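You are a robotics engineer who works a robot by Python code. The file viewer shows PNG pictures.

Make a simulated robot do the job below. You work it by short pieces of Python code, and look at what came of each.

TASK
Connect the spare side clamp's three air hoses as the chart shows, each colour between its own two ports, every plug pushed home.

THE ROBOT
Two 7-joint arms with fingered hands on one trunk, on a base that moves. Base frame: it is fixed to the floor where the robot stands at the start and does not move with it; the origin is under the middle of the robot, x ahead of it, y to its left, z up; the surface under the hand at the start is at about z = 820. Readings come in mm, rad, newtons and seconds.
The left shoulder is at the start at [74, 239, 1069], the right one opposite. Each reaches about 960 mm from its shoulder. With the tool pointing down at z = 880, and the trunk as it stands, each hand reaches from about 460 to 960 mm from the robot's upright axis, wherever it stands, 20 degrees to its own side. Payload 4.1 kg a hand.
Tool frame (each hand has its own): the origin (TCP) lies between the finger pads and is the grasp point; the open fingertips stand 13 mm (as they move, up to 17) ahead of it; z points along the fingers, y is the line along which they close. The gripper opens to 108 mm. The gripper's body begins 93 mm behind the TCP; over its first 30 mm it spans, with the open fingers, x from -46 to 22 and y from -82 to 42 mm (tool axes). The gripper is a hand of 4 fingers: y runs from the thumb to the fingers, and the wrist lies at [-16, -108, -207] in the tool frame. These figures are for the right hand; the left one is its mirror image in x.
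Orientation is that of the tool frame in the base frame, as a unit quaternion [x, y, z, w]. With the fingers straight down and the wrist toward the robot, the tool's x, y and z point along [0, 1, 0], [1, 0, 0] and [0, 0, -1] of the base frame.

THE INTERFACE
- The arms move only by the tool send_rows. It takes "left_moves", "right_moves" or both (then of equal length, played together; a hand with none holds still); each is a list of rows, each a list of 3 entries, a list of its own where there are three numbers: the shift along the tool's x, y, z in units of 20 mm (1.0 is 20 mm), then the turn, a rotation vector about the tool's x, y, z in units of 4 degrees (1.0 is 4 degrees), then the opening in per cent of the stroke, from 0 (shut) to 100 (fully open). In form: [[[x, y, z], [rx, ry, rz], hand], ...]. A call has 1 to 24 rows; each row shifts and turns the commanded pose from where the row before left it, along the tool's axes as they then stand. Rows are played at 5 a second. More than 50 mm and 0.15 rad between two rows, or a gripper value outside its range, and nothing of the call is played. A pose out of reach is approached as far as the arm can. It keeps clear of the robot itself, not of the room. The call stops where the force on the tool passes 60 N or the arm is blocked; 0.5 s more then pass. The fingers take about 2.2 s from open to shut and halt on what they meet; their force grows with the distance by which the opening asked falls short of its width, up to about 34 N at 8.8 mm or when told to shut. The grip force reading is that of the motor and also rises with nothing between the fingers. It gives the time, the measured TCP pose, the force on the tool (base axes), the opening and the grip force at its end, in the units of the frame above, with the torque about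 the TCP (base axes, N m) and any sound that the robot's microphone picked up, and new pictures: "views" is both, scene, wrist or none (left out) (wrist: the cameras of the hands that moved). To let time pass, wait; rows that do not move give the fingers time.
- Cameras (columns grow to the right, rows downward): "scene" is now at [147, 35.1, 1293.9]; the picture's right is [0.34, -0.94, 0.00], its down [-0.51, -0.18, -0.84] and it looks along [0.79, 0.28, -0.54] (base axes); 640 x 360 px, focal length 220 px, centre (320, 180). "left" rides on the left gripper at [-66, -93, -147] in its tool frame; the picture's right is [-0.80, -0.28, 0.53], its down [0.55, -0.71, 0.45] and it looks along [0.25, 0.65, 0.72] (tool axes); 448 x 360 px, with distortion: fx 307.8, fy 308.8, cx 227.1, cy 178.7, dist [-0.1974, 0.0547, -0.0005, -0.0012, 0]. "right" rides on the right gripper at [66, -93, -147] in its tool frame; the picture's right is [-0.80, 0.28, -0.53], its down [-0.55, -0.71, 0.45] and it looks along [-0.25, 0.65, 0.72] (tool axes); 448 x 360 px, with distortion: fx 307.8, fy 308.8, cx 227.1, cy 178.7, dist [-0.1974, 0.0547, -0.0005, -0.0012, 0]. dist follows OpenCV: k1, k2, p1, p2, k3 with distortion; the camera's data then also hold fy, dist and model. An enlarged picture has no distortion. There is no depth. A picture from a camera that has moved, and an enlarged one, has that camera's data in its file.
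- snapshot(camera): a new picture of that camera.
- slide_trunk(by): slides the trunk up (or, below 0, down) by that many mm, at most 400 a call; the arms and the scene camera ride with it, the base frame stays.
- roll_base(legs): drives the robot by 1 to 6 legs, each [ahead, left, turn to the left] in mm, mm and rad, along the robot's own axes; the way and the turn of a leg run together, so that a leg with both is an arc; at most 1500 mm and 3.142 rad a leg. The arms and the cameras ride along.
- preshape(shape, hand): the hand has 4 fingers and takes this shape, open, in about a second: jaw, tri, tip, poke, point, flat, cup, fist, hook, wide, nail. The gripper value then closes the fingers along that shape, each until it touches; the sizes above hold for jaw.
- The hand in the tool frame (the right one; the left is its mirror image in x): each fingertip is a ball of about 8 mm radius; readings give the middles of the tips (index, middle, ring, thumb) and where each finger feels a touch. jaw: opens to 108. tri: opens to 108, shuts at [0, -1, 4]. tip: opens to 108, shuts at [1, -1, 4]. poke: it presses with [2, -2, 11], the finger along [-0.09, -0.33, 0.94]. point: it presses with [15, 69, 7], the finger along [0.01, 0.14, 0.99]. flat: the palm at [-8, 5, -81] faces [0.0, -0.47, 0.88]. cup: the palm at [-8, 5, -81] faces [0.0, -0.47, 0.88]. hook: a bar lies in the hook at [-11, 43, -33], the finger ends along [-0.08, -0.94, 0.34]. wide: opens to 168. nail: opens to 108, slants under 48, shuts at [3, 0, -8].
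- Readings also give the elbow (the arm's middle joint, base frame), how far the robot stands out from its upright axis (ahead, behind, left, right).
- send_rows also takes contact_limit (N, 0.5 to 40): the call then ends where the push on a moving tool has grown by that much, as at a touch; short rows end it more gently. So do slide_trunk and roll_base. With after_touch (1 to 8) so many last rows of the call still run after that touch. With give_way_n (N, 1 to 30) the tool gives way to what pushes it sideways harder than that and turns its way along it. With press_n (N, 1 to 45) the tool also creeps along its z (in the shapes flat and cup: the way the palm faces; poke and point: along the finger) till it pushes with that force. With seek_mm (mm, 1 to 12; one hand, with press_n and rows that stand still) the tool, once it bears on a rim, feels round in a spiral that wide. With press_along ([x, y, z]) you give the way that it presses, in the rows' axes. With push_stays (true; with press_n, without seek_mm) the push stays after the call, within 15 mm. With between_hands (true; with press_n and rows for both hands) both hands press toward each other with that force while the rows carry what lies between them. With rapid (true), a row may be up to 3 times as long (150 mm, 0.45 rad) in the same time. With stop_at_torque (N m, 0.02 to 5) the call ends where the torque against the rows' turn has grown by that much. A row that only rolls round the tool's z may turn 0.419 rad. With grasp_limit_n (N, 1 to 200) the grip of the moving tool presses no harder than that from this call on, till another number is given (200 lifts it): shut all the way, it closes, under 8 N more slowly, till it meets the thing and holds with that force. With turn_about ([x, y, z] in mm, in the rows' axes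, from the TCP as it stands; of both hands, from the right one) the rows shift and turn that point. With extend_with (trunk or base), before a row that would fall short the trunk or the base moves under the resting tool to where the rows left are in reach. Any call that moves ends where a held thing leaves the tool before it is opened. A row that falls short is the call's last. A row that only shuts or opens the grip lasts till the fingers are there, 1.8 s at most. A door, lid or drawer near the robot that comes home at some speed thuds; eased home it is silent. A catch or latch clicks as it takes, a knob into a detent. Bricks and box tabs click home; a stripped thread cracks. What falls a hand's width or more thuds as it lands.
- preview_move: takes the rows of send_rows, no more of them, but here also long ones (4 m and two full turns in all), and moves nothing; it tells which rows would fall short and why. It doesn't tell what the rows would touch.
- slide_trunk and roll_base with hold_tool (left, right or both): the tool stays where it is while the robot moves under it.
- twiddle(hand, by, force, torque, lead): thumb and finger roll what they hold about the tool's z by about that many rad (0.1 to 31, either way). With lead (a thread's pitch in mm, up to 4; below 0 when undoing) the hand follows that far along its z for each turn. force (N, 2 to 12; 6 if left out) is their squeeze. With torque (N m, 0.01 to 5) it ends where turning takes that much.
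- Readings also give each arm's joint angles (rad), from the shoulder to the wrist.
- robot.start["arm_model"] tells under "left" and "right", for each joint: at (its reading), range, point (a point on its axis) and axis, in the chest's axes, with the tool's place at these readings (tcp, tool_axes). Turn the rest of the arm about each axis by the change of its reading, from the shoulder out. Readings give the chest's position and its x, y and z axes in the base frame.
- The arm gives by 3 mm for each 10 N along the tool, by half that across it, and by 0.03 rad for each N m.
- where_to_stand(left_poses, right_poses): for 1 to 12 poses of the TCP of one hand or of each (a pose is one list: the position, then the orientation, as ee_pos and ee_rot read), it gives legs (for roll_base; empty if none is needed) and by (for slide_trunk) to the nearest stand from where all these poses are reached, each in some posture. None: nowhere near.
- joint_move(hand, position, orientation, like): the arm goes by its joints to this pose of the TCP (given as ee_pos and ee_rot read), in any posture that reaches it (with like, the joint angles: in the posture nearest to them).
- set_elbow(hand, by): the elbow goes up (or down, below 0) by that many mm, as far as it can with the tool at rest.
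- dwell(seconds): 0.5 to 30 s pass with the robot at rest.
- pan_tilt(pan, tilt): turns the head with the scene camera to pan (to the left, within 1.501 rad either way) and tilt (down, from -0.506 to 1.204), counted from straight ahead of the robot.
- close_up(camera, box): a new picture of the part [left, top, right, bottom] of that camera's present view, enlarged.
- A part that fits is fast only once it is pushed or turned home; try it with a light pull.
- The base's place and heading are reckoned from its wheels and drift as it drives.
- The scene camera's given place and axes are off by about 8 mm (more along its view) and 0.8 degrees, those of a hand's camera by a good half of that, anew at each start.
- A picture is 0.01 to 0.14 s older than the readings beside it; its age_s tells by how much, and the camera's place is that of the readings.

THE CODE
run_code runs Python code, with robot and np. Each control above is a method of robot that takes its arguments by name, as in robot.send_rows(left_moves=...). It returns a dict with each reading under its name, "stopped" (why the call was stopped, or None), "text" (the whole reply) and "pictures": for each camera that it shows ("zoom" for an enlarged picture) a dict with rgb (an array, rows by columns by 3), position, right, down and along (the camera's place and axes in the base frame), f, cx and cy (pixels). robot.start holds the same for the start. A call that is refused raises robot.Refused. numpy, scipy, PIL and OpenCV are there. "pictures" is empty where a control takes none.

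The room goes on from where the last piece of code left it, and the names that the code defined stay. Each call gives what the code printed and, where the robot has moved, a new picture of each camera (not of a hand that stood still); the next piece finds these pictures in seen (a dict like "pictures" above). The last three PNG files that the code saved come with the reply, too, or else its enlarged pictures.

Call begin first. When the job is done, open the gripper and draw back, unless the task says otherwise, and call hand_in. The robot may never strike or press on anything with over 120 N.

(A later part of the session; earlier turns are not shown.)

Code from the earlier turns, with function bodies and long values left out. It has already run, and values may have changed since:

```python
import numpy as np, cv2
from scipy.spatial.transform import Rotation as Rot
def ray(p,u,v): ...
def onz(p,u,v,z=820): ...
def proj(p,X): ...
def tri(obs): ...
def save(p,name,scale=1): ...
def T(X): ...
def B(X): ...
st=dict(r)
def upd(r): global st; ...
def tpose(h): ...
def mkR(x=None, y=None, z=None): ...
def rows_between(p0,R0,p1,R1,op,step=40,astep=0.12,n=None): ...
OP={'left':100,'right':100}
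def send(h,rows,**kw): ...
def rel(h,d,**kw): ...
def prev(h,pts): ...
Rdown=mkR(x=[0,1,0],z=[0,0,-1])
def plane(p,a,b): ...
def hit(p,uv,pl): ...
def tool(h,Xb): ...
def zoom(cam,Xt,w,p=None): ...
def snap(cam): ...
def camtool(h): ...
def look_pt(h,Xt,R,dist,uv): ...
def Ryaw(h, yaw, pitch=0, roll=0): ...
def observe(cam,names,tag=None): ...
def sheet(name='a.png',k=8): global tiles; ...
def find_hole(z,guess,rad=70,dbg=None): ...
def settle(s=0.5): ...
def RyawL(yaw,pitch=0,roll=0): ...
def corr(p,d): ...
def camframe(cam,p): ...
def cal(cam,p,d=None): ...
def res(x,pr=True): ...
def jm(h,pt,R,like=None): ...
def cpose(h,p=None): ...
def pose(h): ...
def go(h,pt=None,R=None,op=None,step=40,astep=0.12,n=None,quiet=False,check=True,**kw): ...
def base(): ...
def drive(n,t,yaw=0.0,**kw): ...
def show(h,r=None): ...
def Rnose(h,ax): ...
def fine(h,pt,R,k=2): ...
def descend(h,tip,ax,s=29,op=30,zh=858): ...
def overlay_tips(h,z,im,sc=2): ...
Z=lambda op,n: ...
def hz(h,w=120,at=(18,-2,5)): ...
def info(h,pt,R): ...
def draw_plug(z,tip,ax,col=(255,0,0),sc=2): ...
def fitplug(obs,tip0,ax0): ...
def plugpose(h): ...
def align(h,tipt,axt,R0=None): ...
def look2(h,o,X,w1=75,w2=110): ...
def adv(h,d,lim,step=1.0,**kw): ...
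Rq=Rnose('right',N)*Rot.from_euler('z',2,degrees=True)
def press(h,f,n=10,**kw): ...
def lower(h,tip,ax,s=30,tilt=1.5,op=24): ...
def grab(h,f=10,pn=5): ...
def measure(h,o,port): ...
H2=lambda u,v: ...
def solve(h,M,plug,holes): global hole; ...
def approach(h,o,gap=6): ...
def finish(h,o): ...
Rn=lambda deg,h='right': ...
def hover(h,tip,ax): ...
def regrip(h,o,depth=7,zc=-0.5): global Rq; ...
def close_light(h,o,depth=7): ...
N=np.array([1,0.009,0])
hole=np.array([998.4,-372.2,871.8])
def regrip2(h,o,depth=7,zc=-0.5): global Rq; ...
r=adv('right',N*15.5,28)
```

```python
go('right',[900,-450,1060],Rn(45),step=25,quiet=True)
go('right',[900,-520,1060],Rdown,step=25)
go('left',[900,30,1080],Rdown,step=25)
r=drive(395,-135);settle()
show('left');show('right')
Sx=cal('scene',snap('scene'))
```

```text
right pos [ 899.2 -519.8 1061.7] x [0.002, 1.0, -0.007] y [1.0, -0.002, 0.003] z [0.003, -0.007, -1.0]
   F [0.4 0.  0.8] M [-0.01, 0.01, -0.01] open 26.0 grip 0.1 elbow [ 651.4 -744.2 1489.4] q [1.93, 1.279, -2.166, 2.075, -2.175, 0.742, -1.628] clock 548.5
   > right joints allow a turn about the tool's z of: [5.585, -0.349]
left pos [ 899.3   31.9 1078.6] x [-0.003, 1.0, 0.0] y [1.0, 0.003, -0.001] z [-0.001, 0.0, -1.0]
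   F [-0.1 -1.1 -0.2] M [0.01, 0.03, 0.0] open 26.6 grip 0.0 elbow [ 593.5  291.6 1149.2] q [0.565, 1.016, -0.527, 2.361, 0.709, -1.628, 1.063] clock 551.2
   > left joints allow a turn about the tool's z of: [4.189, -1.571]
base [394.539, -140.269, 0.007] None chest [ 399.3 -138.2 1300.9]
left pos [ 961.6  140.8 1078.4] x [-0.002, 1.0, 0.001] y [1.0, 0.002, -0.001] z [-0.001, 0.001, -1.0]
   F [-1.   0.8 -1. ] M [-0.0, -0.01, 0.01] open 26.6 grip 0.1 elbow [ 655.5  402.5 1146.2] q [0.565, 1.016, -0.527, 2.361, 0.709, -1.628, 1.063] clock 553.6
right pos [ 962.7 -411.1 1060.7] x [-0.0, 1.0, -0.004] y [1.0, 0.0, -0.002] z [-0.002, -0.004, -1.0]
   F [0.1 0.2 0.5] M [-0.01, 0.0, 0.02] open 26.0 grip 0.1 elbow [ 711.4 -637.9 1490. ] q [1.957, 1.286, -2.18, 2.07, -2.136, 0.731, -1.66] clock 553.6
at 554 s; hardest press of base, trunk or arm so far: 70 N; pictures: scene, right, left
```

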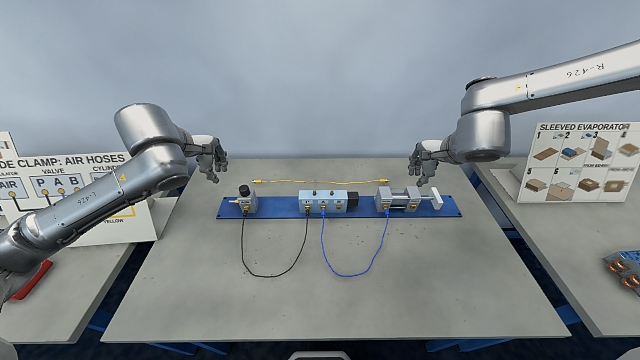

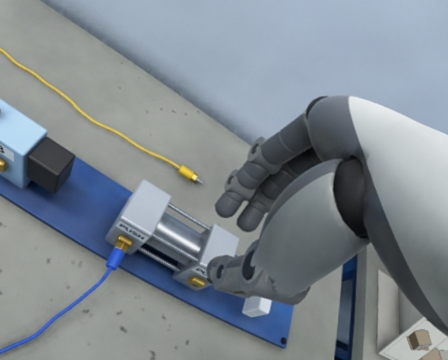

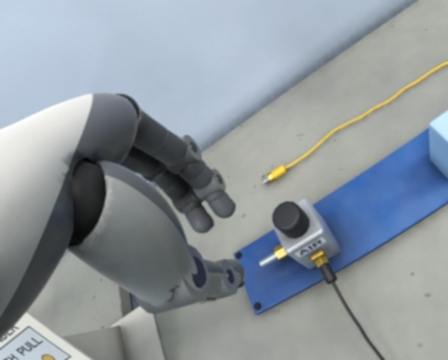

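```python
r=upd(robot.set_elbow(hand='left',by=180));show('left',r);settle()
Lx=cal('left',snap('left'));Rx=cal('right',snap('right'))
yl=T(onz(Lx,275,175,829));yr=T(onz(Rx,190,175,829));print(yl,yr)
zl=cal('left',zoom('left',yl,75));zr=cal('right',zoom('right',yr,75))
save(np.hstack([zl['rgb'],zr['rgb']]),'a.png',2)
```

```text
left pos [ 961.4  140.7 1078.5] x [-0.003, 1.0, 0.002] y [1.0, 0.003, -0.001] z [-0.001, 0.002, -1.0]
   F [ 0.1  0.4 -1.1] M [0.01, -0.02, 0.0] open 26.6 grip 0.1 elbow [ 666.5  439.9 1327.7] q [1.075, 1.398, -1.276, 2.388, 0.744, -1.19, 1.445] clock 555.2
[1169.   126.6  829. ] [1175.8 -412.   829. ]
at 556 s; hardest press of base, trunk or arm so far: 70 N; pictures: scene, a.png
```

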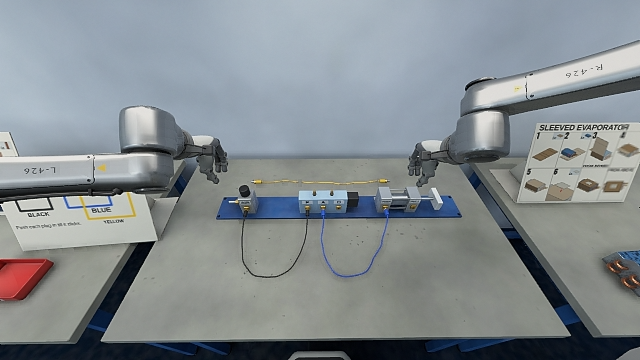

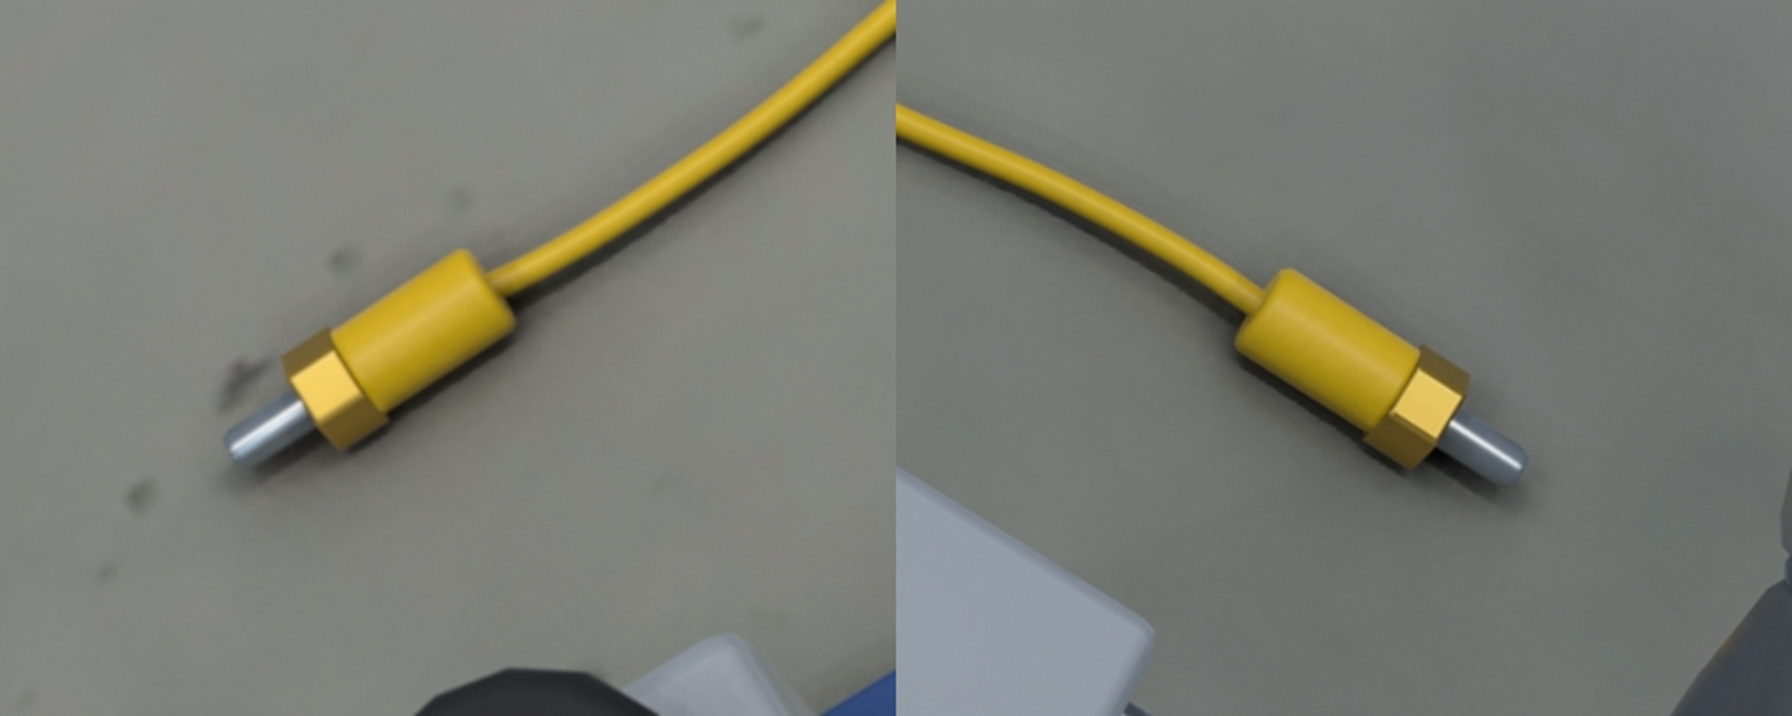

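```python
Y={}
for h,z,a,b in (('left',zl,(232,452),(493,284)),('right',zr,(623,471),(363,305))):
    tip=T(onz(z,*H2(*a),829));rear=T(onz(z,*H2(*b),829));ax=(tip-rear)/np.linalg.norm(tip-rear);print(h,tip,rear,np.linalg.norm(tip-rear))
    Y[h]=dict(tip=tip,ax=ax,z=z,a=a,b=b)
    c=tip-ax*29;R=Rnose(h,-ax)
    prev(h,[([c[0],c[1],1000],R),([c[0],c[1],834],R)])
ims=[]
for h in ('left','right'):
    tip,ax=Y[h]['tip'],Y[h]['ax'];c=tip+ax*15;R=Rnose(h,-ax)
    go(h,[c[0],c[1],1010],R,op=30,step=25,quiet=True)
    go(h,[c[0],c[1],880],R,step=12,contact_limit=4);settle()
    z=cal(h,zoom(h,tip-ax*20,130));Y[h]['z2']=z;ims.append(draw_plug(z,tip,ax))
save(np.hstack(ims),'a.png')
```

```text
left [1170.1  150.3  829. ] [1169.6  107.1  829. ] 43.17233743707719
every row is in reach
left fingertips at the last pose, as now bent (base frame): [[1058.0, 557.0, 830.0], [1052.0, 574.0, 830.0], [1018.0, 580.0, 893.0], [1015.0, 551.0, 831.0]]
right [1175.6 -435.7  829. ] [1174.9 -392.7  829. ] 42.99065747447399
every row is in reach
right fingertips at the last pose, as now bent (base frame): [[1256.0, 88.0, 829.0], [1263.0, 71.0, 829.0], [1244.0, 44.0, 893.0], [1221.0, 62.0, 830.0]]
left pos [1170.4  160.9  880.8] x [0.014, 1.0, -0.001] y [1.0, -0.014, -0.001] z [-0.001, -0.001, -1.0]
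   F [-0.3 -0.5  0.5] M [0.02, 0.02, 0.01] open 32.0 grip 0.1 elbow [ 765.1  330.8 1195.1] q [1.002, 0.883, -1.374, 1.4, 0.717, -0.747, 1.11] clock 564.4
   > left joints allow a turn about the tool's z of: [0.349, -1.745]
right pos [1175.9 -454.1  878.9] x [-0.018, 1.0, 0.001] y [1.0, 0.018, -0.003] z [-0.003, 0.0, -1.0]
   F [ 0.1 -0.5  0.4] M [0.03, 0.01, 0.02] open 31.0 grip 0.1 elbow [ 820.2 -558.3 1301.6] q [1.395, 0.848, -2.061, 0.991, -1.445, 0.295, -2.564] clock 573.2
   > right joints allow a turn about the tool's z of: [0.0, 0.0]
at 574 s; hardest press of base, trunk or arm so far: 70 N; pictures: scene, right, left, a.png
```

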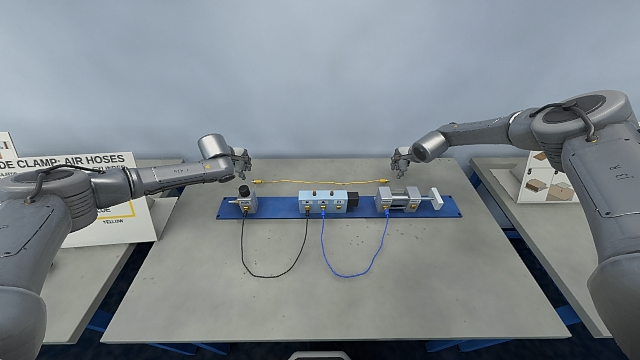

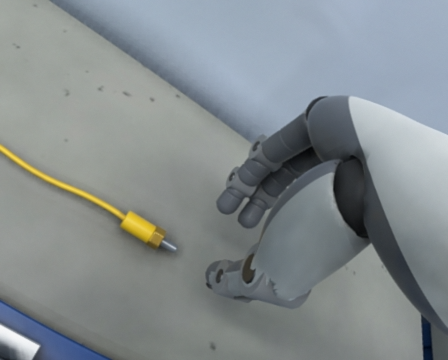

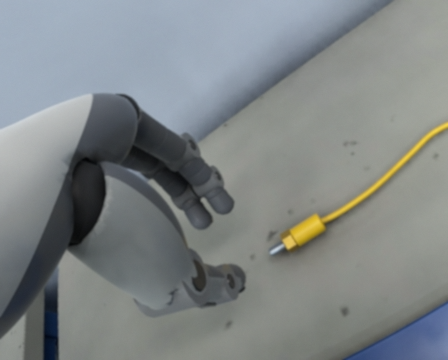

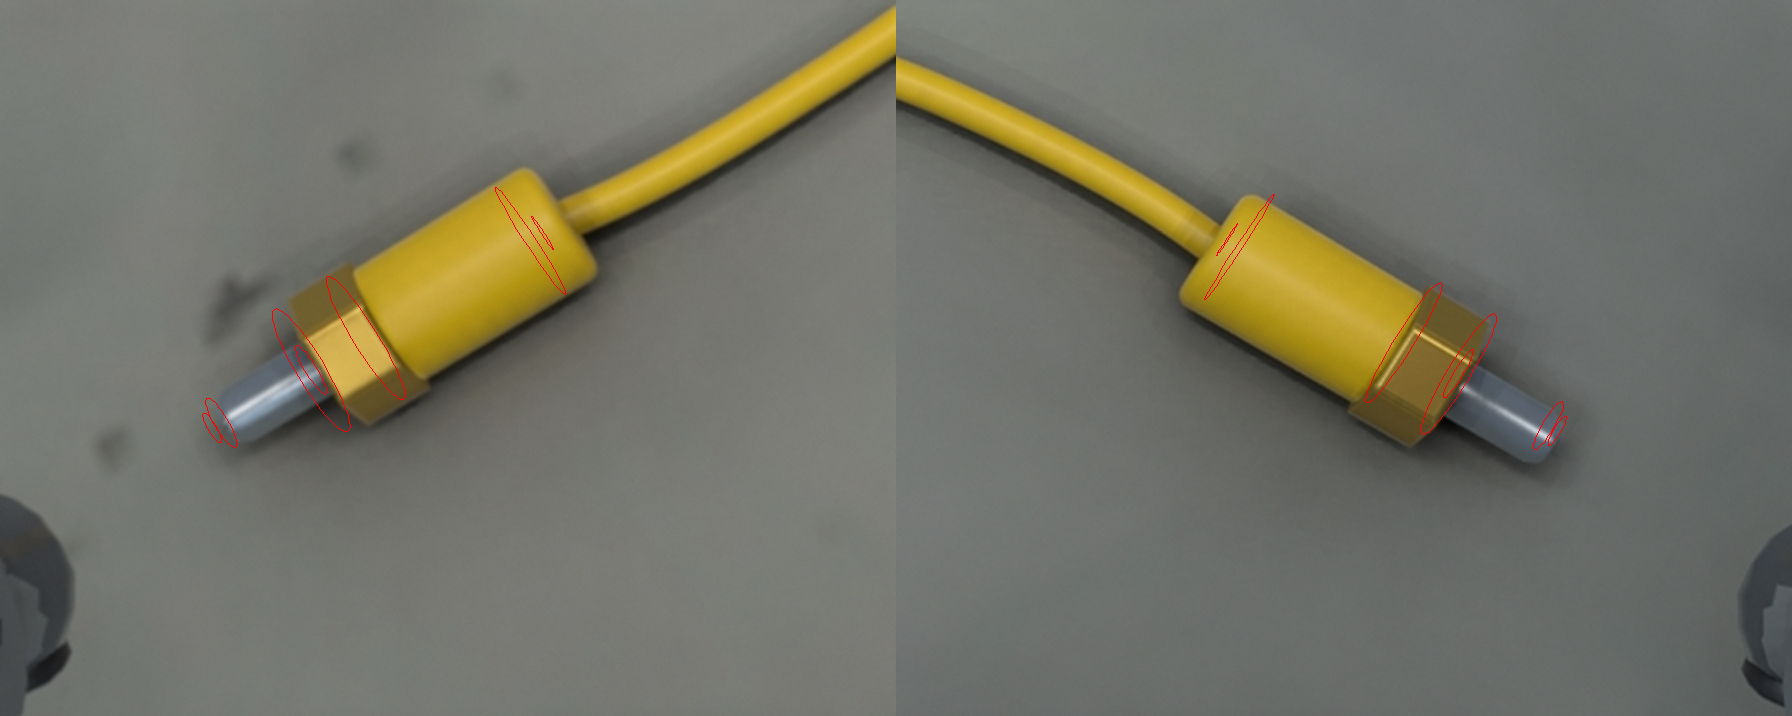

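```python
for h,a,b in (('left',(222,424),(563,218)),('right',(657,441),(317,246))):
    z=Y[h]['z2'];tip=T(onz(z,*H2(*a),829));rear=T(onz(z,*H2(*b),829));ax=(tip-rear)/np.linalg.norm(tip-rear);print(h,tip,rear,np.linalg.norm(tip-rear))
    Y[h].update(tip=tip,ax=ax)
r=upd(robot.set_elbow(hand='right',by=-100));show('right',r)
ims=[]
for h in ('left','right'):
    tip,ax=Y[h]['tip'],Y[h]['ax'];c=tip-ax*29.5;R=Rnose(h,-ax)*Rot.from_euler('x',1.0,degrees=True);Y[h].update(c=c,R=R)
    go(h,[c[0],c[1],868],R,op=26,step=12,contact_limit=4,quiet=True)
    go(h,[c[0],c[1],846],R,step=6,contact_limit=3,quiet=True);settle()
    go(h,[c[0],c[1],828],R,step=2.0,contact_limit=2.5,check=False)
    z=cal(h,zoom(h,c,130));ims.append(overlay_tips(h,z,draw_plug(z,tip,ax)));print('tip in tool',tool(h,B(tip)))
save(np.hstack(ims),'a.png')
```

```text
left [1169.8  149.   829. ] [1169.8  105.6  829. ] 43.39956756632972
right [1174.3 -435.8  829. ] [1173.4 -392.9  829. ] 42.93702308191582
right pos [1175.4 -451.8  877.3] x [-0.018, 1.0, 0.004] y [1.0, 0.018, -0.002] z [-0.002, 0.004, -1.0]
   F [-0.6  0.3  0.8] M [0.02, 0.01, -0.02] open 31.0 grip 0.1 elbow [ 776.4 -593.6 1200.3] q [0.988, 0.867, -1.129, 1.011, -2.025, 0.689, -2.684] clock 575.4
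left pos [1169.4  120.6  834.9] x [-0.002, 1.0, 0.001] y [1.0, 0.002, -0.019] z [-0.019, 0.001, -1.0]
   F [-0.4 -0.3  1.5] M [0.03, -0.03, 0.03] open 28.8 grip 0.0 elbow [ 777.3  289.1 1162.3] q [0.962, 0.745, -1.377, 1.283, 0.641, -0.75, 1.164] clock 581.6
   STOPPED stopped in row 8 (left hand): the force on the tool changed by as much as was asked; the commanded pose now li
   > left_touch: [-, [13.7, 18.9, 13.6], -, -]
   > left joints allow a turn about the tool's z of: [0.524, -1.396]
tip in tool [28.5  0.5  5.9]
right pos [1175.8 -408.8  834.4] x [-0.025, 1.0, 0.004] y [1.0, 0.025, -0.012] z [-0.012, 0.004, -1.0]
   F [-0.4 -0.5  0.7] M [-0.01, 0.0, 0.01] open 27.7 grip 0.0 elbow [ 791.2 -561.8 1176.3] q [0.984, 0.754, -1.166, 0.937, -2.094, 0.658, -2.615] clock 588.6
   STOPPED stopped in row 9 (right hand): the force on the tool changed by as much as was asked; the commanded pose now l
   > right_touch: [[11.9, 21.4, 13.2], [-13.7, 18.9, 12.9], -, -]
   > right joints allow a turn about the tool's z of: [1.396, -0.175]
tip in tool [-27.1  -2.1   5.3]
at 589 s; hardest press of base, trunk or arm so far: 70 N; pictures: scene, right, left, a.png
```

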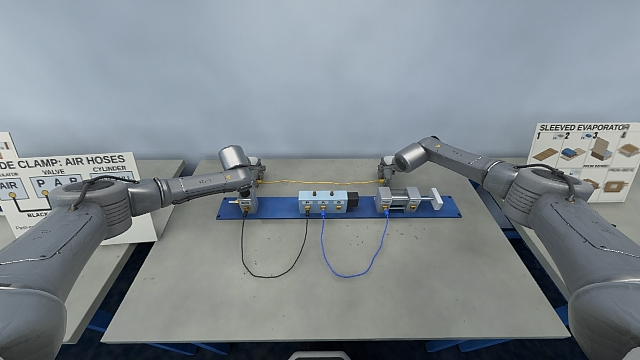

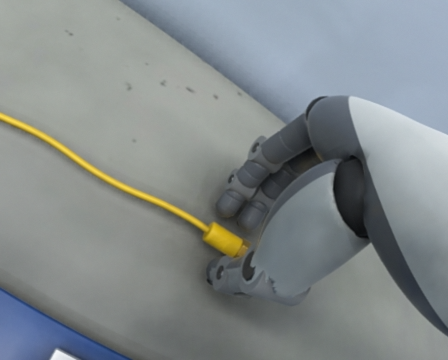

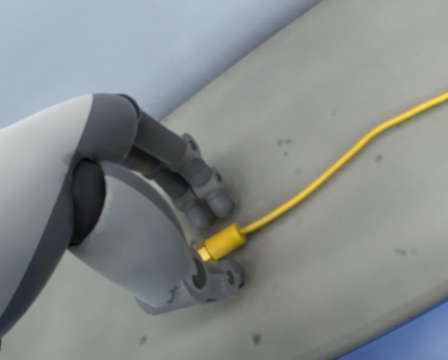

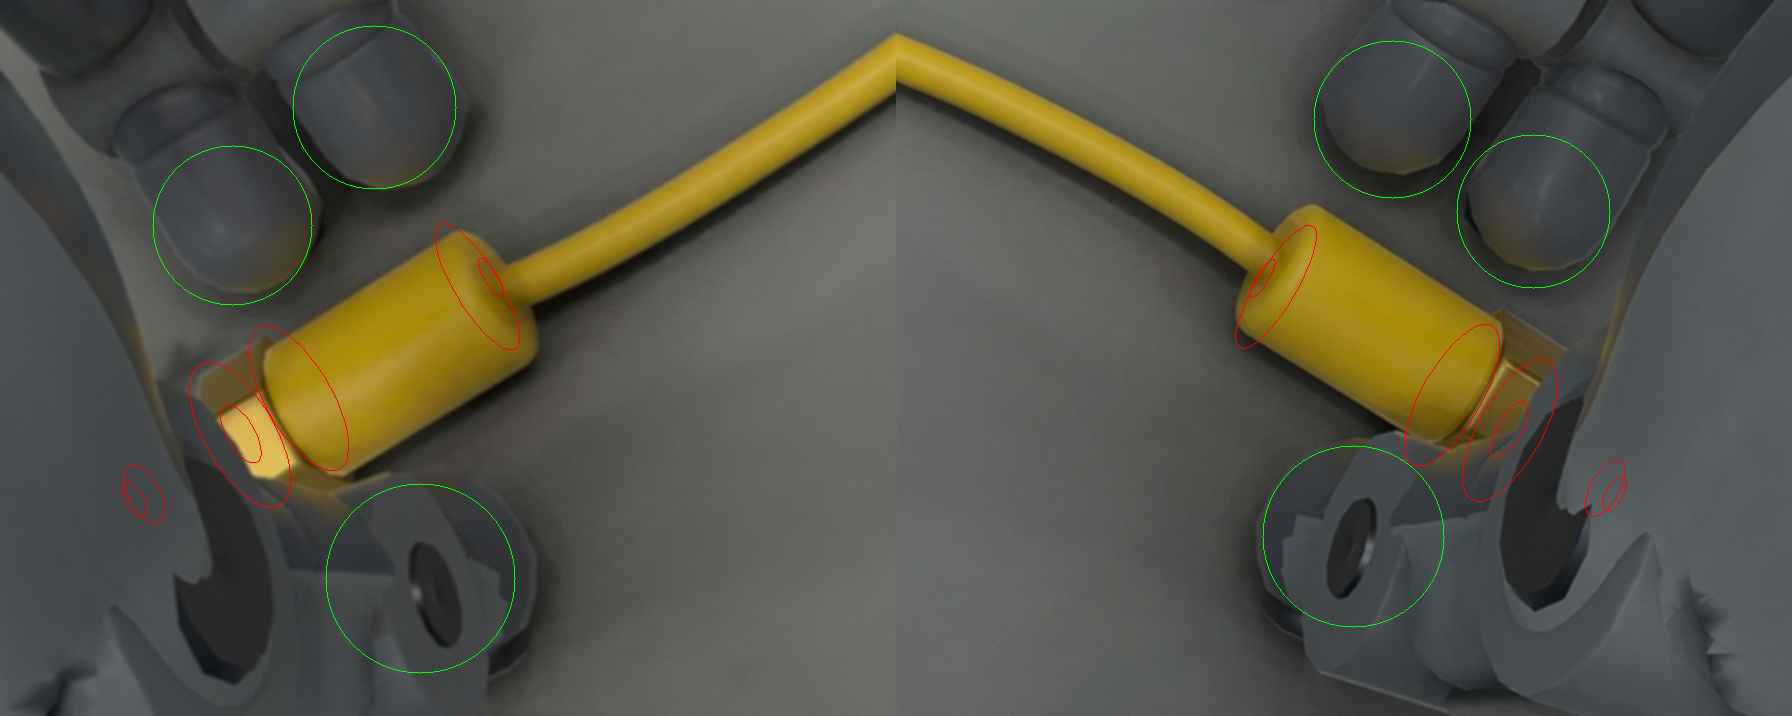

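```python
def both(pl,Rl,pr,Rr,step=12,astep=0.06,check=True,**kw):
    (a,Ra),(b,Rb)=pose('left'),pose('right');pl=B(pl);pr=B(pr)
    Rl=Ra if Rl is None else Rl;Rr=Rb if Rr is None else Rr
    n=max(1,int(np.ceil(max(np.linalg.norm(pl-a),np.linalg.norm(pr-b))/step)),int(np.ceil(max((Ra.inv()*Rl).magnitude(),(Rb.inv()*Rr).magnitude())/astep)))
    if check:
        t=robot.preview_move(left_moves=rows_between(a,Ra,pl,Rl,OP['left'],n=4),right_moves=rows_between(b,Rb,pr,Rr,OP['right'],n=4))['text']
        if 'every row is in reach' not in t: raise RuntimeError(t)
    L=rows_between(a,Ra,pl,Rl,OP['left'],n=n);Rw=rows_between(b,Rb,pr,Rr,OP['right'],n=n)
    for i in range(0,n,24):
        r=upd(robot.send_rows(left_moves=L[i:i+24],right_moves=Rw[i:i+24],**kw))
        if r.get('stopped'): break
    show('left',r);show('right',r)
    if r.get('stopped') and 'as much as was asked' not in r['stopped']: raise RuntimeError(r['stopped'])
    return r
def hz2():
    return [hz(h,130,(0,-2,5))['rgb'] for h in ('left','right')]
for h in ('left','right'):
    s=1 if h=='left' else -1
    rel(h,[-0.8 if h=='left' else 0,-1.2*s,0.6],quiet=True)
    r=send(h,Z(OP[h],4),press_n=6)
    r=send(h,Z(0,8),press_n=6,grasp_limit_n=9);OP[h]=0;show(h,r);print(st[h+'_fingertips'])
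i0=hz2()
both(tpose('left')[0]+[0,-3,15],None,tpose('right')[0]+[0,3,15],None,step=3,check=False);r=settle(1.0)
show('left',r);show('right',r);print(st['left_fingertips'],st['right_fingertips'])
i1=hz2();save(np.vstack([np.hstack(i0),np.hstack(i1)]),'a.png',1.3)
```

```text
left pos [1169.9  118.7  835.2] x [-0.001, 1.0, -0.001] y [1.0, 0.001, -0.016] z [-0.016, -0.001, -1.0]
   F [ 1.7 -0.5  6.1] M [-0.05, -0.04, -0.02] open 8.4 grip 8.8 elbow [ 776.3  289.2 1159.2] q [0.96, 0.742, -1.374, 1.279, 0.635, -0.749, 1.166] clock 593.3
   > left_mean force: [1.78, 0.38, 5.97]
   > left_touch: [[-8.4, 5.9, 8.4], [9.7, 5.2, 5.3], -, [-0.9, -10.0, 5.1]]
   > left joints allow a turn about the tool's z of: [0.524, -1.396]
[[-9.2, 8.1, 4.9], [9.6, 9.5, 4.3], [27.0, -5.4, -70.2], [0.2, -16.2, 3.5]]
right pos [1176.5 -406.2  833.8] x [-0.028, 1.0, 0.001] y [1.0, 0.028, -0.015] z [-0.015, 0.0, -1.0]
   F [0.7 0.8 5.3] M [0.06, -0.1, 0.04] open 10.0 grip 8.9 elbow [ 789.5 -557.4 1175.9] q [0.99, 0.745, -1.168, 0.925, -2.093, 0.661, -2.62] clock 598.0
   > right_mean force: [0.89, 0.92, 5.54]
   > right_touch: [[8.5, 10.0, 9.2], [-8.6, 6.5, 5.7], -, [0.2, -6.7, 3.9]]
   > right joints allow a turn about the tool's z of: [1.396, -0.175]
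[[9.0, 10.3, 3.9], [-9.9, 12.3, 4.5], [-28.3, -4.8, -70.9], [0.6, -12.4, 2.1]]
left pos [1169.   118.7  846.4] x [-0.004, 1.0, 0.001] y [1.0, 0.004, -0.02] z [-0.02, 0.001, -1.0]
   F [-0.6  0.3 -0.2] M [0.0, 0.01, 0.01] open 9.2 grip 9.0 elbow [ 779.1  293.3 1168.4] q [0.97, 0.757, -1.367, 1.318, 0.646, -0.78, 1.166] clock 599.7
   > left_touch: [[-9.3, 2.9, 5.1], [10.1, 3.9, 7.1], -, [-0.5, -10.5, 3.1]]
   > left joints allow a turn about the tool's z of: [0.524, -1.571]
   > right joints allow a turn about the tool's z of: [1.396, -0.175]
right pos [1174.8 -403.5  845.4] x [-0.026, 1.0, -0.004] y [0.999, 0.026, -0.019] z [-0.019, -0.004, -1.0]
   F [ 0.  -0.2 -0.4] M [0.0, -0.02, 0.01] open 8.9 grip 9.7 elbow [ 791.9 -565.1 1185.4] q [1.004, 0.764, -1.171, 0.967, -2.101, 0.691, -2.592] clock 599.7
   > right_touch: [[10.3, 6.5, 5.2], [-8.4, 5.8, 6.5], -, [0.5, -7.5, 2.8]]
   > left joints allow a turn about the tool's z of: [0.524, -1.571]
   > right joints allow a turn about the tool's z of: [1.396, -0.175]
left pos [1169.1  118.5  846.2] x [-0.004, 1.0, 0.001] y [1.0, 0.004, -0.02] z [-0.02, 0.001, -1.0]
   F [ 0.1 -0.5 -1.1] M [0.04, -0.04, 0.02] open 8.6 grip 9.7 elbow [ 776.6  293.1 1166.6] q [0.97, 0.757, -1.367, 1.316, 0.646, -0.778, 1.166] clock 600.7
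   > left_mean force: [-0.24, 0.19, -0.41]
   > left_touch: [[-8.5, 3.1, 5.1], [10.6, 4.1, 6.4], -, [0.5, -10.9, 4.6]]
right pos [1174.7 -403.5  845.2] x [-0.026, 1.0, -0.004] y [0.999, 0.026, -0.019] z [-0.019, -0.004, -1.0]
   F [ 0.2  0.1 -0.3] M [0.01, -0.01, 0.0] open 8.9 grip 8.5 elbow [ 790.4 -563.5 1183.9] q [1.004, 0.764, -1.171, 0.967, -2.101, 0.691, -2.592] clock 600.7
   > right_mean force: [0.07, -0.14, -0.24]
   > right_touch: [[10.3, 6.5, 4.3], [-8.9, 6.5, 5.9], -, [0.2, -6.6, 4.2]]
[[-9.2, 8.1, 4.9], [9.4, 8.6, 4.7], [27.5, -4.0, -71.0], [0.0, -16.4, 3.0]] [[9.6, 12.5, 4.7], [-9.9, 12.3, 4.5], [-28.3, -4.8, -70.9], [0.6, -12.4, 2.1]]
at 601 s; hardest press of base, trunk or arm so far: 70 N; pictures: scene, right, left, a.png
```

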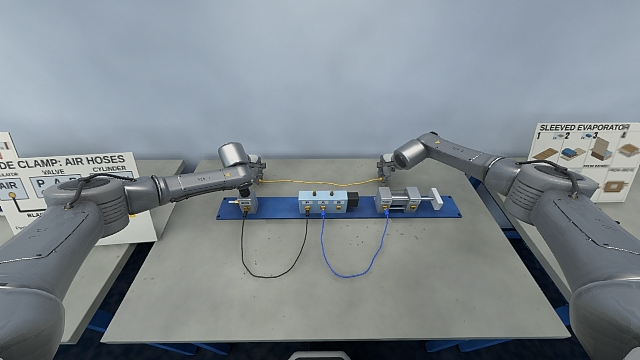

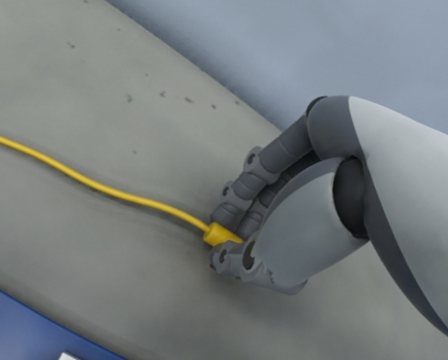

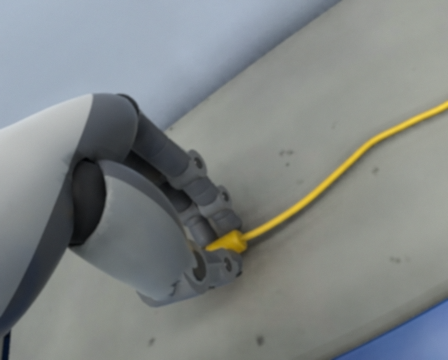

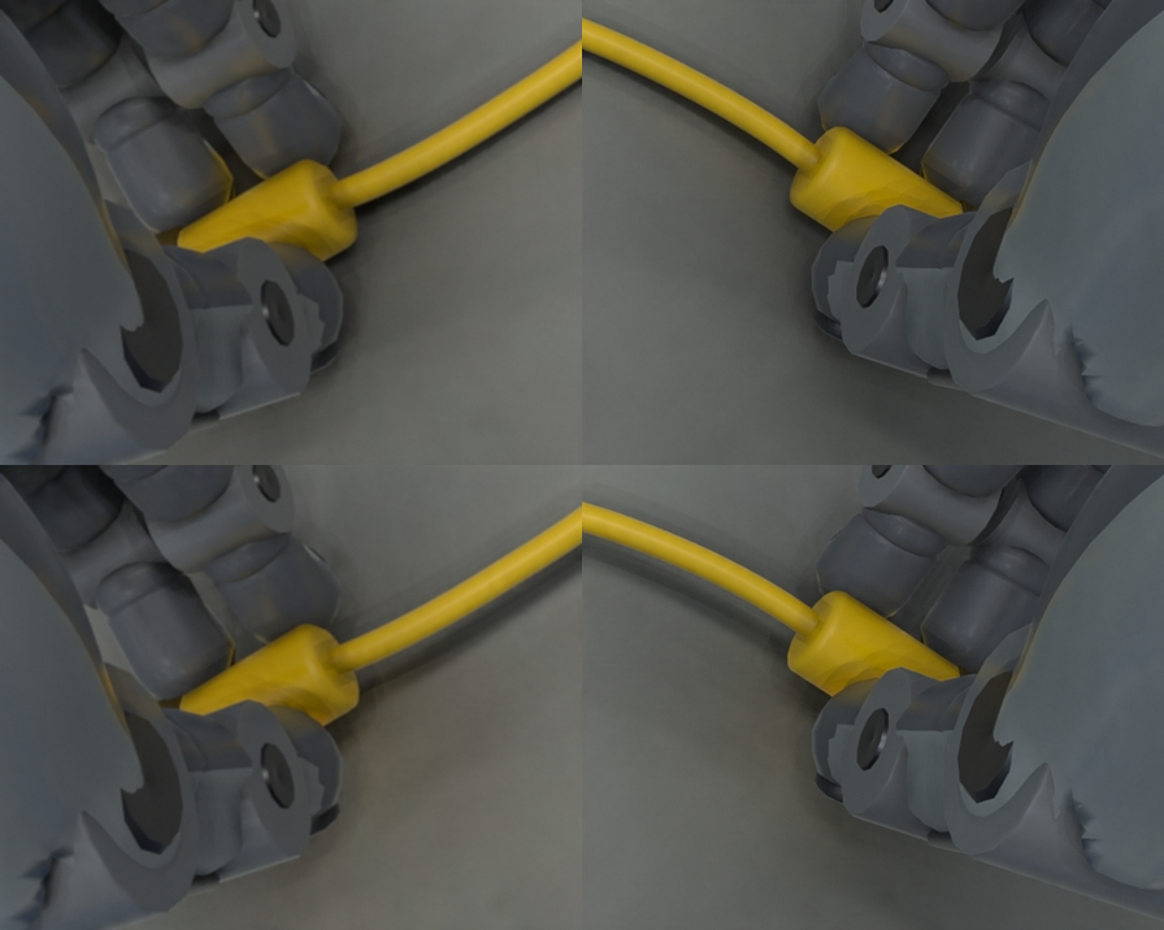

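```python
both([1169,112,930],None,[1172,-399,930],None,step=12)
both([1150,112,1020],None,[1150,-399,1020],None,step=12);settle()
i1=hz2();save(np.vstack([np.hstack(i0),np.hstack(i1)]),'a.png',1.0)
```

```text
left pos [1169.   110.5  929.2] x [-0.003, 1.0, 0.001] y [1.0, 0.003, -0.02] z [-0.02, 0.001, -1.0]
   F [ 0.1  0.4 -0.1] M [-0.0, -0.06, 0.02] open 7.9 grip 9.9 elbow [ 785.   316.6 1213. ] q [1.061, 0.853, -1.335, 1.491, 0.738, -0.913, 1.155] clock 603.0
   > left_touch: [[-9.8, 3.3, 5.1], [10.5, 4.2, 6.8], -, [-0.6, -10.1, 4.6]]
   > left joints allow a turn about the tool's z of: [0.524, -1.745]
   > right joints allow a turn about the tool's z of: [1.745, -0.175]
right pos [1171.  -398.9  928.8] x [-0.024, 1.0, -0.002] y [0.999, 0.024, -0.021] z [-0.021, -0.002, -1.0]
   F [-0.6 -0.1 -1.2] M [-0.03, 0.0, 0.0] open 8.9 grip 8.6 elbow [ 790.6 -585.8 1230.4] q [1.091, 0.874, -1.164, 1.148, -2.077, 0.833, -2.525] clock 603.0
   > right_touch: [[9.9, 6.0, 5.2], [-8.7, 6.3, 5.9], -, [0.0, -7.7, 3.6]]
   > left joints allow a turn about the tool's z of: [0.524, -1.745]
   > right joints allow a turn about the tool's z of: [1.745, -0.175]
left pos [1150.5  112.3 1021.4] x [-0.001, 1.0, 0.001] y [1.0, 0.001, -0.019] z [-0.019, 0.001, -1.0]
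   F [ 0.3 -0.4  0.8] M [0.03, 0.02, -0.01] open 8.4 grip 9.0 elbow [ 775.7  343.4 1265.2] q [1.157, 0.983, -1.29, 1.693, 0.848, -1.051, 1.155] clock 605.1
   > left_touch: [[-10.2, 2.2, 5.0], [10.2, 4.4, 7.3], -, [-0.6, -10.3, 5.7]]
   > left joints allow a turn about the tool's z of: [1.745, -2.094]
   > right joints allow a turn about the tool's z of: [2.094, -0.175]
right pos [1149.5 -399.1 1021.7] x [-0.025, 1.0, -0.004] y [1.0, 0.025, -0.019] z [-0.019, -0.004, -1.0]
   F [ 0.1 -0.1 -1.3] M [-0.0, 0.02, -0.01] open 8.7 grip 9.2 elbow [ 779.3 -613.7 1279.1] q [1.178, 1.009, -1.14, 1.349, -2.023, 0.981, -2.47] clock 605.1
   > right_touch: [[9.8, 5.9, 4.9], [-9.0, 5.5, 6.9], -, [-0.1, -7.4, 4.0]]
   > left joints allow a turn about the tool's z of: [1.745, -2.094]
   > right joints allow a turn about the tool's z of: [2.094, -0.175]
at 606 s; hardest press of base, trunk or arm so far: 70 N; pictures: scene, right, left, a.png
```

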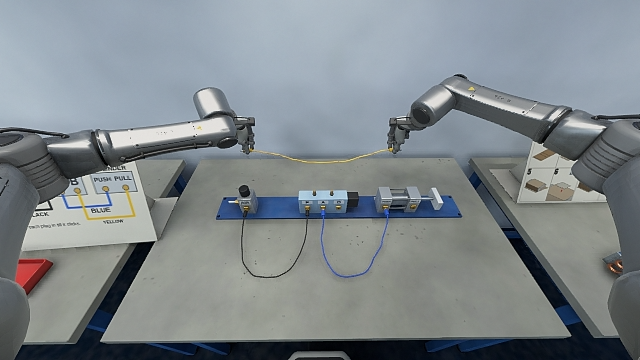

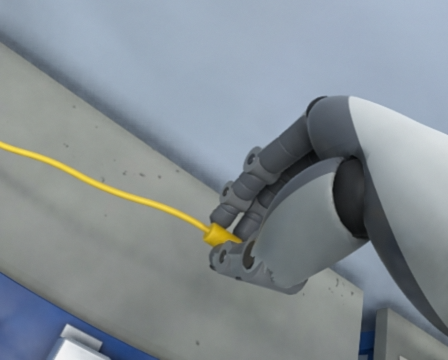

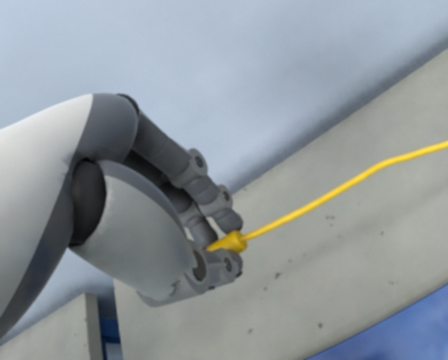

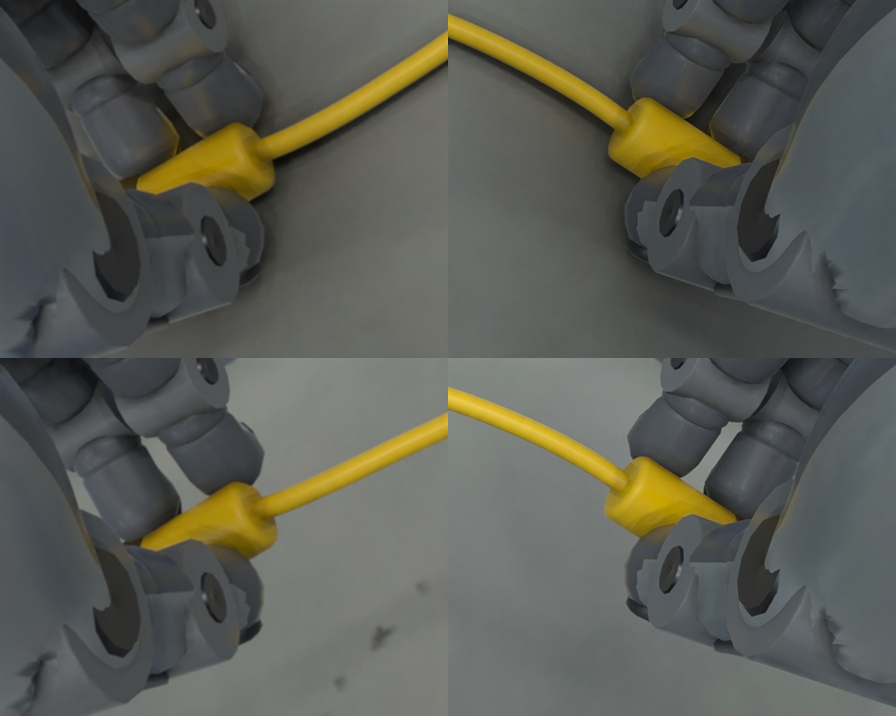

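```python
both([930,112,1015],None,[930,-399,1015],None,step=16)
both([915,112,955],None,[915,-399,955],None,step=14)
r=drive(190,-360);show('left',r);show('right',r)
i1=hz2();save(np.vstack([np.hstack(i0),np.hstack(i1)]),'a.png',1.0)
```

```text
left pos [ 930.7  112.4 1012.4] x [-0.003, 1.0, 0.0] y [1.0, 0.003, -0.021] z [-0.021, 0.0, -1.0]
   F [0.4 0.7 0.5] M [-0.01, 0.05, 0.02] open 5.8 grip 9.4 elbow [ 674.6  434.5 1269.4] q [0.927, 1.286, -1.302, 2.419, 0.548, -1.269, 1.536] clock 609.0
   > left_touch: [[-9.8, 1.9, 5.9], [10.5, 3.7, 7.2], -, [0.2, -9.1, 6.2]]
   > left joints allow a turn about the tool's z of: [4.363, -1.396]
   > right joints allow a turn about the tool's z of: [5.411, -0.524]
right pos [ 929.3 -397.9 1013.1] x [-0.025, 1.0, -0.003] y [0.999, 0.025, -0.02] z [-0.02, -0.003, -1.0]
   F [-0.3 -0.5 -0.2] M [-0.01, -0.01, 0.03] open 7.2 grip 8.9 elbow [ 677.6 -703.3 1306.4] q [1.011, 1.346, -1.103, 2.155, -2.241, 1.141, -1.965] clock 609.0
   > right_touch: [[10.0, 5.4, 6.1], [-9.4, 5.6, 7.1], -, [0.3, -7.3, 4.7]]
   > left joints allow a turn about the tool's z of: [4.363, -1.396]
   > right joints allow a turn about the tool's z of: [5.411, -0.524]
left pos [914.3 111.9 955.7] x [-0.003, 1.0, 0.001] y [1.0, 0.003, -0.022] z [-0.022, 0.001, -1.0]
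   F [ 1.1 -0.  -0.7] M [-0.03, 0.0, -0.01] open 5.9 grip 9.1 elbow [ 662.   431.  1233.5] q [0.806, 1.236, -1.363, 2.374, 0.365, -1.236, 1.578] clock 611.5
   > left_touch: [[-10.3, 2.1, 6.6], [9.6, 3.7, 6.4], -, [-0.7, -9.9, 5.9]]
   > left joints allow a turn about the tool's z of: [1.047, -1.396]
   > right joints allow a turn about the tool's z of: [5.411, -0.698]
right pos [ 917.6 -397.3  954.3] x [-0.026, 1.0, -0.002] y [0.999, 0.026, -0.021] z [-0.021, -0.002, -1.0]
   F [ 0.8  0.2 -0.3] M [-0.02, 0.01, -0.01] open 7.8 grip 8.5 elbow [ 673.5 -703.3 1274.2] q [0.906, 1.293, -1.143, 2.154, -2.402, 1.107, -1.895] clock 611.5
   > right_touch: [[9.6, 5.6, 5.6], [-8.3, 6.0, 6.5], -, [0.1, -7.3, 5.0]]
   > left joints allow a turn about the tool's z of: [1.047, -1.396]
   > right joints allow a turn about the tool's z of: [5.411, -0.698]
base [186.32, -357.066, 0.003] None chest [ 190.7 -357.  1302.8]
left pos [ 706.8 -110.4  955.4] x [-0.001, 1.0, 0.001] y [1.0, 0.001, -0.022] z [-0.022, 0.001, -1.0]
   F [-0.1  0.7  0.7] M [0.03, -0.0, -0.02] open 7.2 grip 8.5 elbow [ 457.6  209.4 1236.1] q [0.806, 1.236, -1.363, 2.372, 0.365, -1.234, 1.578] clock 614.2
   > left_touch: [[-8.8, 1.5, 6.3], [10.0, 4.3, 7.1], -, [0.4, -9.9, 5.7]]
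right pos [ 707.6 -621.6  954.9] x [-0.022, 1.0, -0.002] y [1.0, 0.022, -0.022] z [-0.022, -0.002, -1.0]
   F [0.1 0.4 0.9] M [-0.07, 0.02, 0.02] open 6.9 grip 9.4 elbow [ 465.4 -924.2 1273.4] q [0.904, 1.295, -1.143, 2.154, -2.402, 1.105, -1.895] clock 614.2
   > right_touch: [[9.9, 5.2, 5.6], [-9.5, 5.6, 5.6], -, [0.3, -6.4, 5.1]]
at 614 s; hardest press of base, trunk or arm so far: 70 N; pictures: scene, right, left, a.png
```

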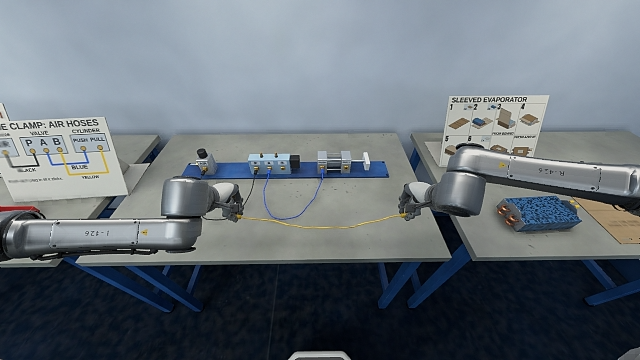

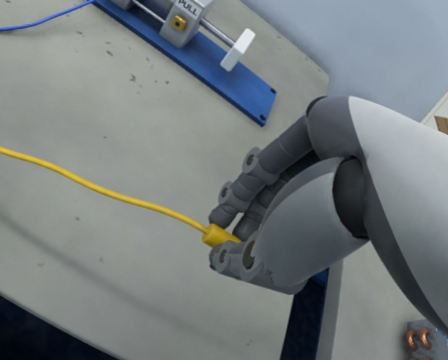

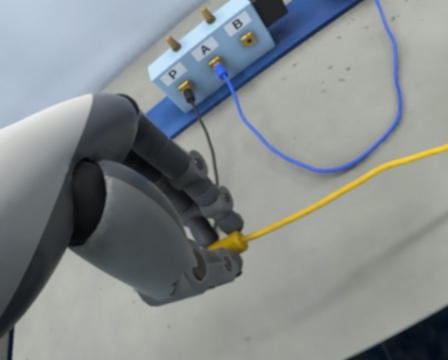

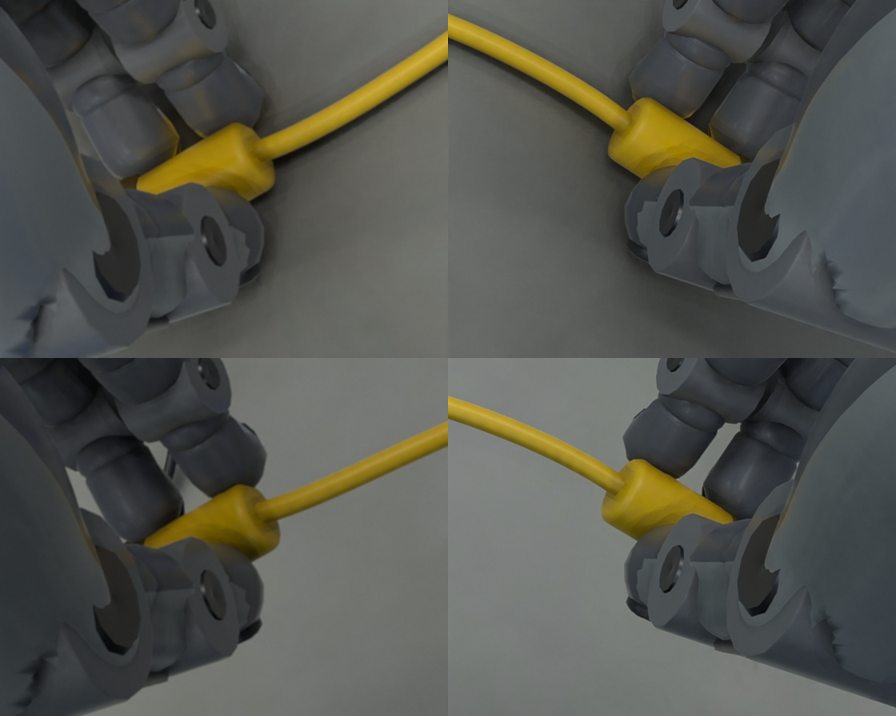

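```python
both([715,-110,850],None,[715,-621,850],None,step=14)
r=both([715,-108,835],None,[715,-623,835],None,step=3,check=False,contact_limit=3)
r=upd(robot.send_rows(left_moves=Z(28,2),right_moves=Z(28,2)));OP['left']=OP['right']=28
both([720,-108,900],None,[720,-623,900],None,step=14)
```

```text
left pos [ 716.4 -110.4  850.9] x [-0.001, 1.0, 0.001] y [1.0, 0.001, -0.022] z [-0.022, 0.001, -1.0]
   F [-0.6  0.1 -0.7] M [-0.02, 0.04, 0.02] open 6.6 grip 9.2 elbow [ 448.1  188.1 1164.6] q [0.665, 1.094, -1.414, 2.126, 0.168, -1.103, 1.595] clock 616.3
   > left_touch: [[-10.1, 2.2, 6.3], [9.7, 4.7, 6.4], -, [0.1, -10.2, 6.1]]
   > left joints allow a turn about the tool's z of: [6.283, -1.571]
   > right joints allow a turn about the tool's z of: [6.109, -0.698]
right pos [ 715.  -619.7  848.1] x [-0.023, 1.0, -0.002] y [1.0, 0.023, -0.021] z [-0.021, -0.003, -1.0]
   F [-0.6 -1.2  1. ] M [0.02, 0.0, 0.01] open 8.0 grip 9.1 elbow [ 472.6 -906.1 1207.3] q [0.768, 1.148, -1.206, 1.984, -2.618, 1.0, -1.861] clock 616.3
   > right_touch: [[9.6, 5.2, 6.1], [-9.2, 6.2, 6.5], -, [0.1, -7.2, 5.2]]
   > left joints allow a turn about the tool's z of: [6.283, -1.571]
   > right joints allow a turn about the tool's z of: [6.109, -0.698]
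left pos [ 714.  -107.9  837. ] x [-0.001, 1.0, 0.001] y [1.0, 0.001, -0.022] z [-0.022, 0.001, -1.0]
   F [0.4 0.7 0.6] M [0.01, -0.0, -0.03] open 6.7 grip 8.9 elbow [ 447.9  186.3 1160.6] q [0.639, 1.079, -1.414, 2.094, 0.14, -1.084, 1.597] clock 618.4
   STOPPED stopped in row 6 (left hand): the force on the tool changed by as much as was asked; the commanded pose now li
   > left_touch: [[-9.5, 3.0, 6.9], [10.2, 4.5, 6.9], -, [-0.4, -9.9, 5.6]]
   > left joints allow a turn about the tool's z of: [6.283, -1.571]
   > right joints allow a turn about the tool's z of: [6.109, -0.698]
right pos [ 714.5 -623.9  836.9] x [-0.024, 1.0, -0.002] y [0.999, 0.024, -0.021] z [-0.021, -0.003, -1.0]
   F [-0.2  0.3  0. ] M [-0.01, -0.01, 0.02] open 7.5 grip 9.2 elbow [ 468.8 -905.5 1199.8] q [0.75, 1.141, -1.211, 1.962, -2.639, 0.977, -1.859] clock 618.4
   STOPPED stopped in row 6 (left hand): the force on the tool changed by as much as was asked; the commanded pose now li
   > right_touch: [[9.5, 5.1, 6.3], [-8.8, 6.6, 6.3], -, [-0.4, -6.8, 5.1]]
   > left joints allow a turn about the tool's z of: [6.283, -1.571]
   > right joints allow a turn about the tool's z of: [6.109, -0.698]
left pos [ 721.3 -109.5  901.6] x [-0.001, 1.0, -0.001] y [1.0, 0.001, -0.02] z [-0.02, -0.001, -1.0]
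   F [-0.1 -1.6 -1.2] M [0.0, 0.0, 0.01] open 30.4 grip 0.0 elbow [ 454.   195.1 1193.3] q [0.714, 1.152, -1.361, 2.227, 0.271, -1.162, 1.557] clock 621.6
   > left joints allow a turn about the tool's z of: [1.047, -1.571]
   > right joints allow a turn about the tool's z of: [5.585, -0.524]
right pos [ 718.3 -623.8  901. ] x [-0.022, 1.0, -0.002] y [1.0, 0.022, -0.021] z [-0.021, -0.003, -1.0]
   F [-0.5 -0.3  0.3] M [0.02, -0.01, -0.01] open 28.9 grip 0.0 elbow [ 470.3 -917.4 1242.7] q [0.834, 1.222, -1.175, 2.054, -2.506, 1.04, -1.894] clock 621.6
   > left joints allow a turn about the tool's z of: [1.047, -1.571]
   > right joints allow a turn about the tool's z of: [5.585, -0.524]
at 622 s; hardest press of base, trunk or arm so far: 70 N; pictures: scene, right, left
```

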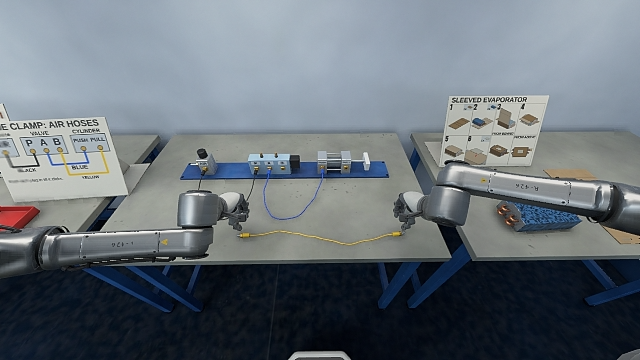

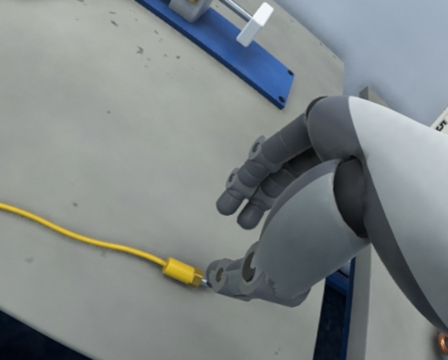

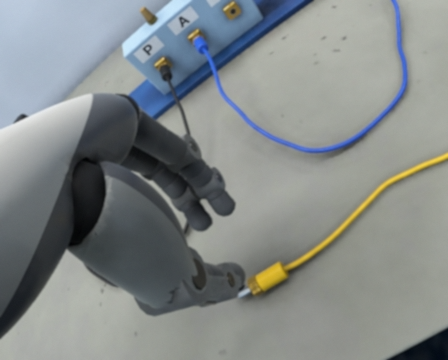

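```python
both([740,-60,1100],Rdown,[730,-560,980],Rdown,step=30)
r=drive(200,-70);settle()
zs=cal('scene',zoom('scene',[715,-100,828],64))
```

```text
left pos [ 738.   -57.6 1097.7] x [0.002, 1.0, -0.002] y [1.0, -0.002, 0.001] z [0.001, -0.002, -1.0]
   F [-0.5 -0.1  0.1] M [0.01, -0.0, 0.0] open 30.4 grip 0.0 elbow [ 421.   232.1 1344.2] q [1.018, 1.492, -1.196, 2.429, 0.787, -1.157, 1.396] clock 623.5
   > left joints allow a turn about the tool's z of: [4.189, -1.571]
   > right joints allow a turn about the tool's z of: [5.411, -0.698]
right pos [ 730.4 -561.   979.2] x [-0.006, 1.0, -0.001] y [1.0, 0.006, -0.003] z [-0.003, -0.001, -1.0]
   F [-0.6 -0.6 -0.1] M [0.01, -0.01, 0.0] open 29.0 grip 0.0 elbow [ 514.6 -889.3 1260.8] q [0.981, 1.131, -1.115, 2.129, -2.41, 1.276, -1.841] clock 623.5
   > left joints allow a turn about the tool's z of: [4.189, -1.571]
   > right joints allow a turn about the tool's z of: [5.411, -0.698]
base [203.469, -65.609, -0.005] None chest [ 207.3  -64.  1307.7]
at 626 s; hardest press of base, trunk or arm so far: 70 N; pictures: scene, right, left, 1551_zoom.png
```

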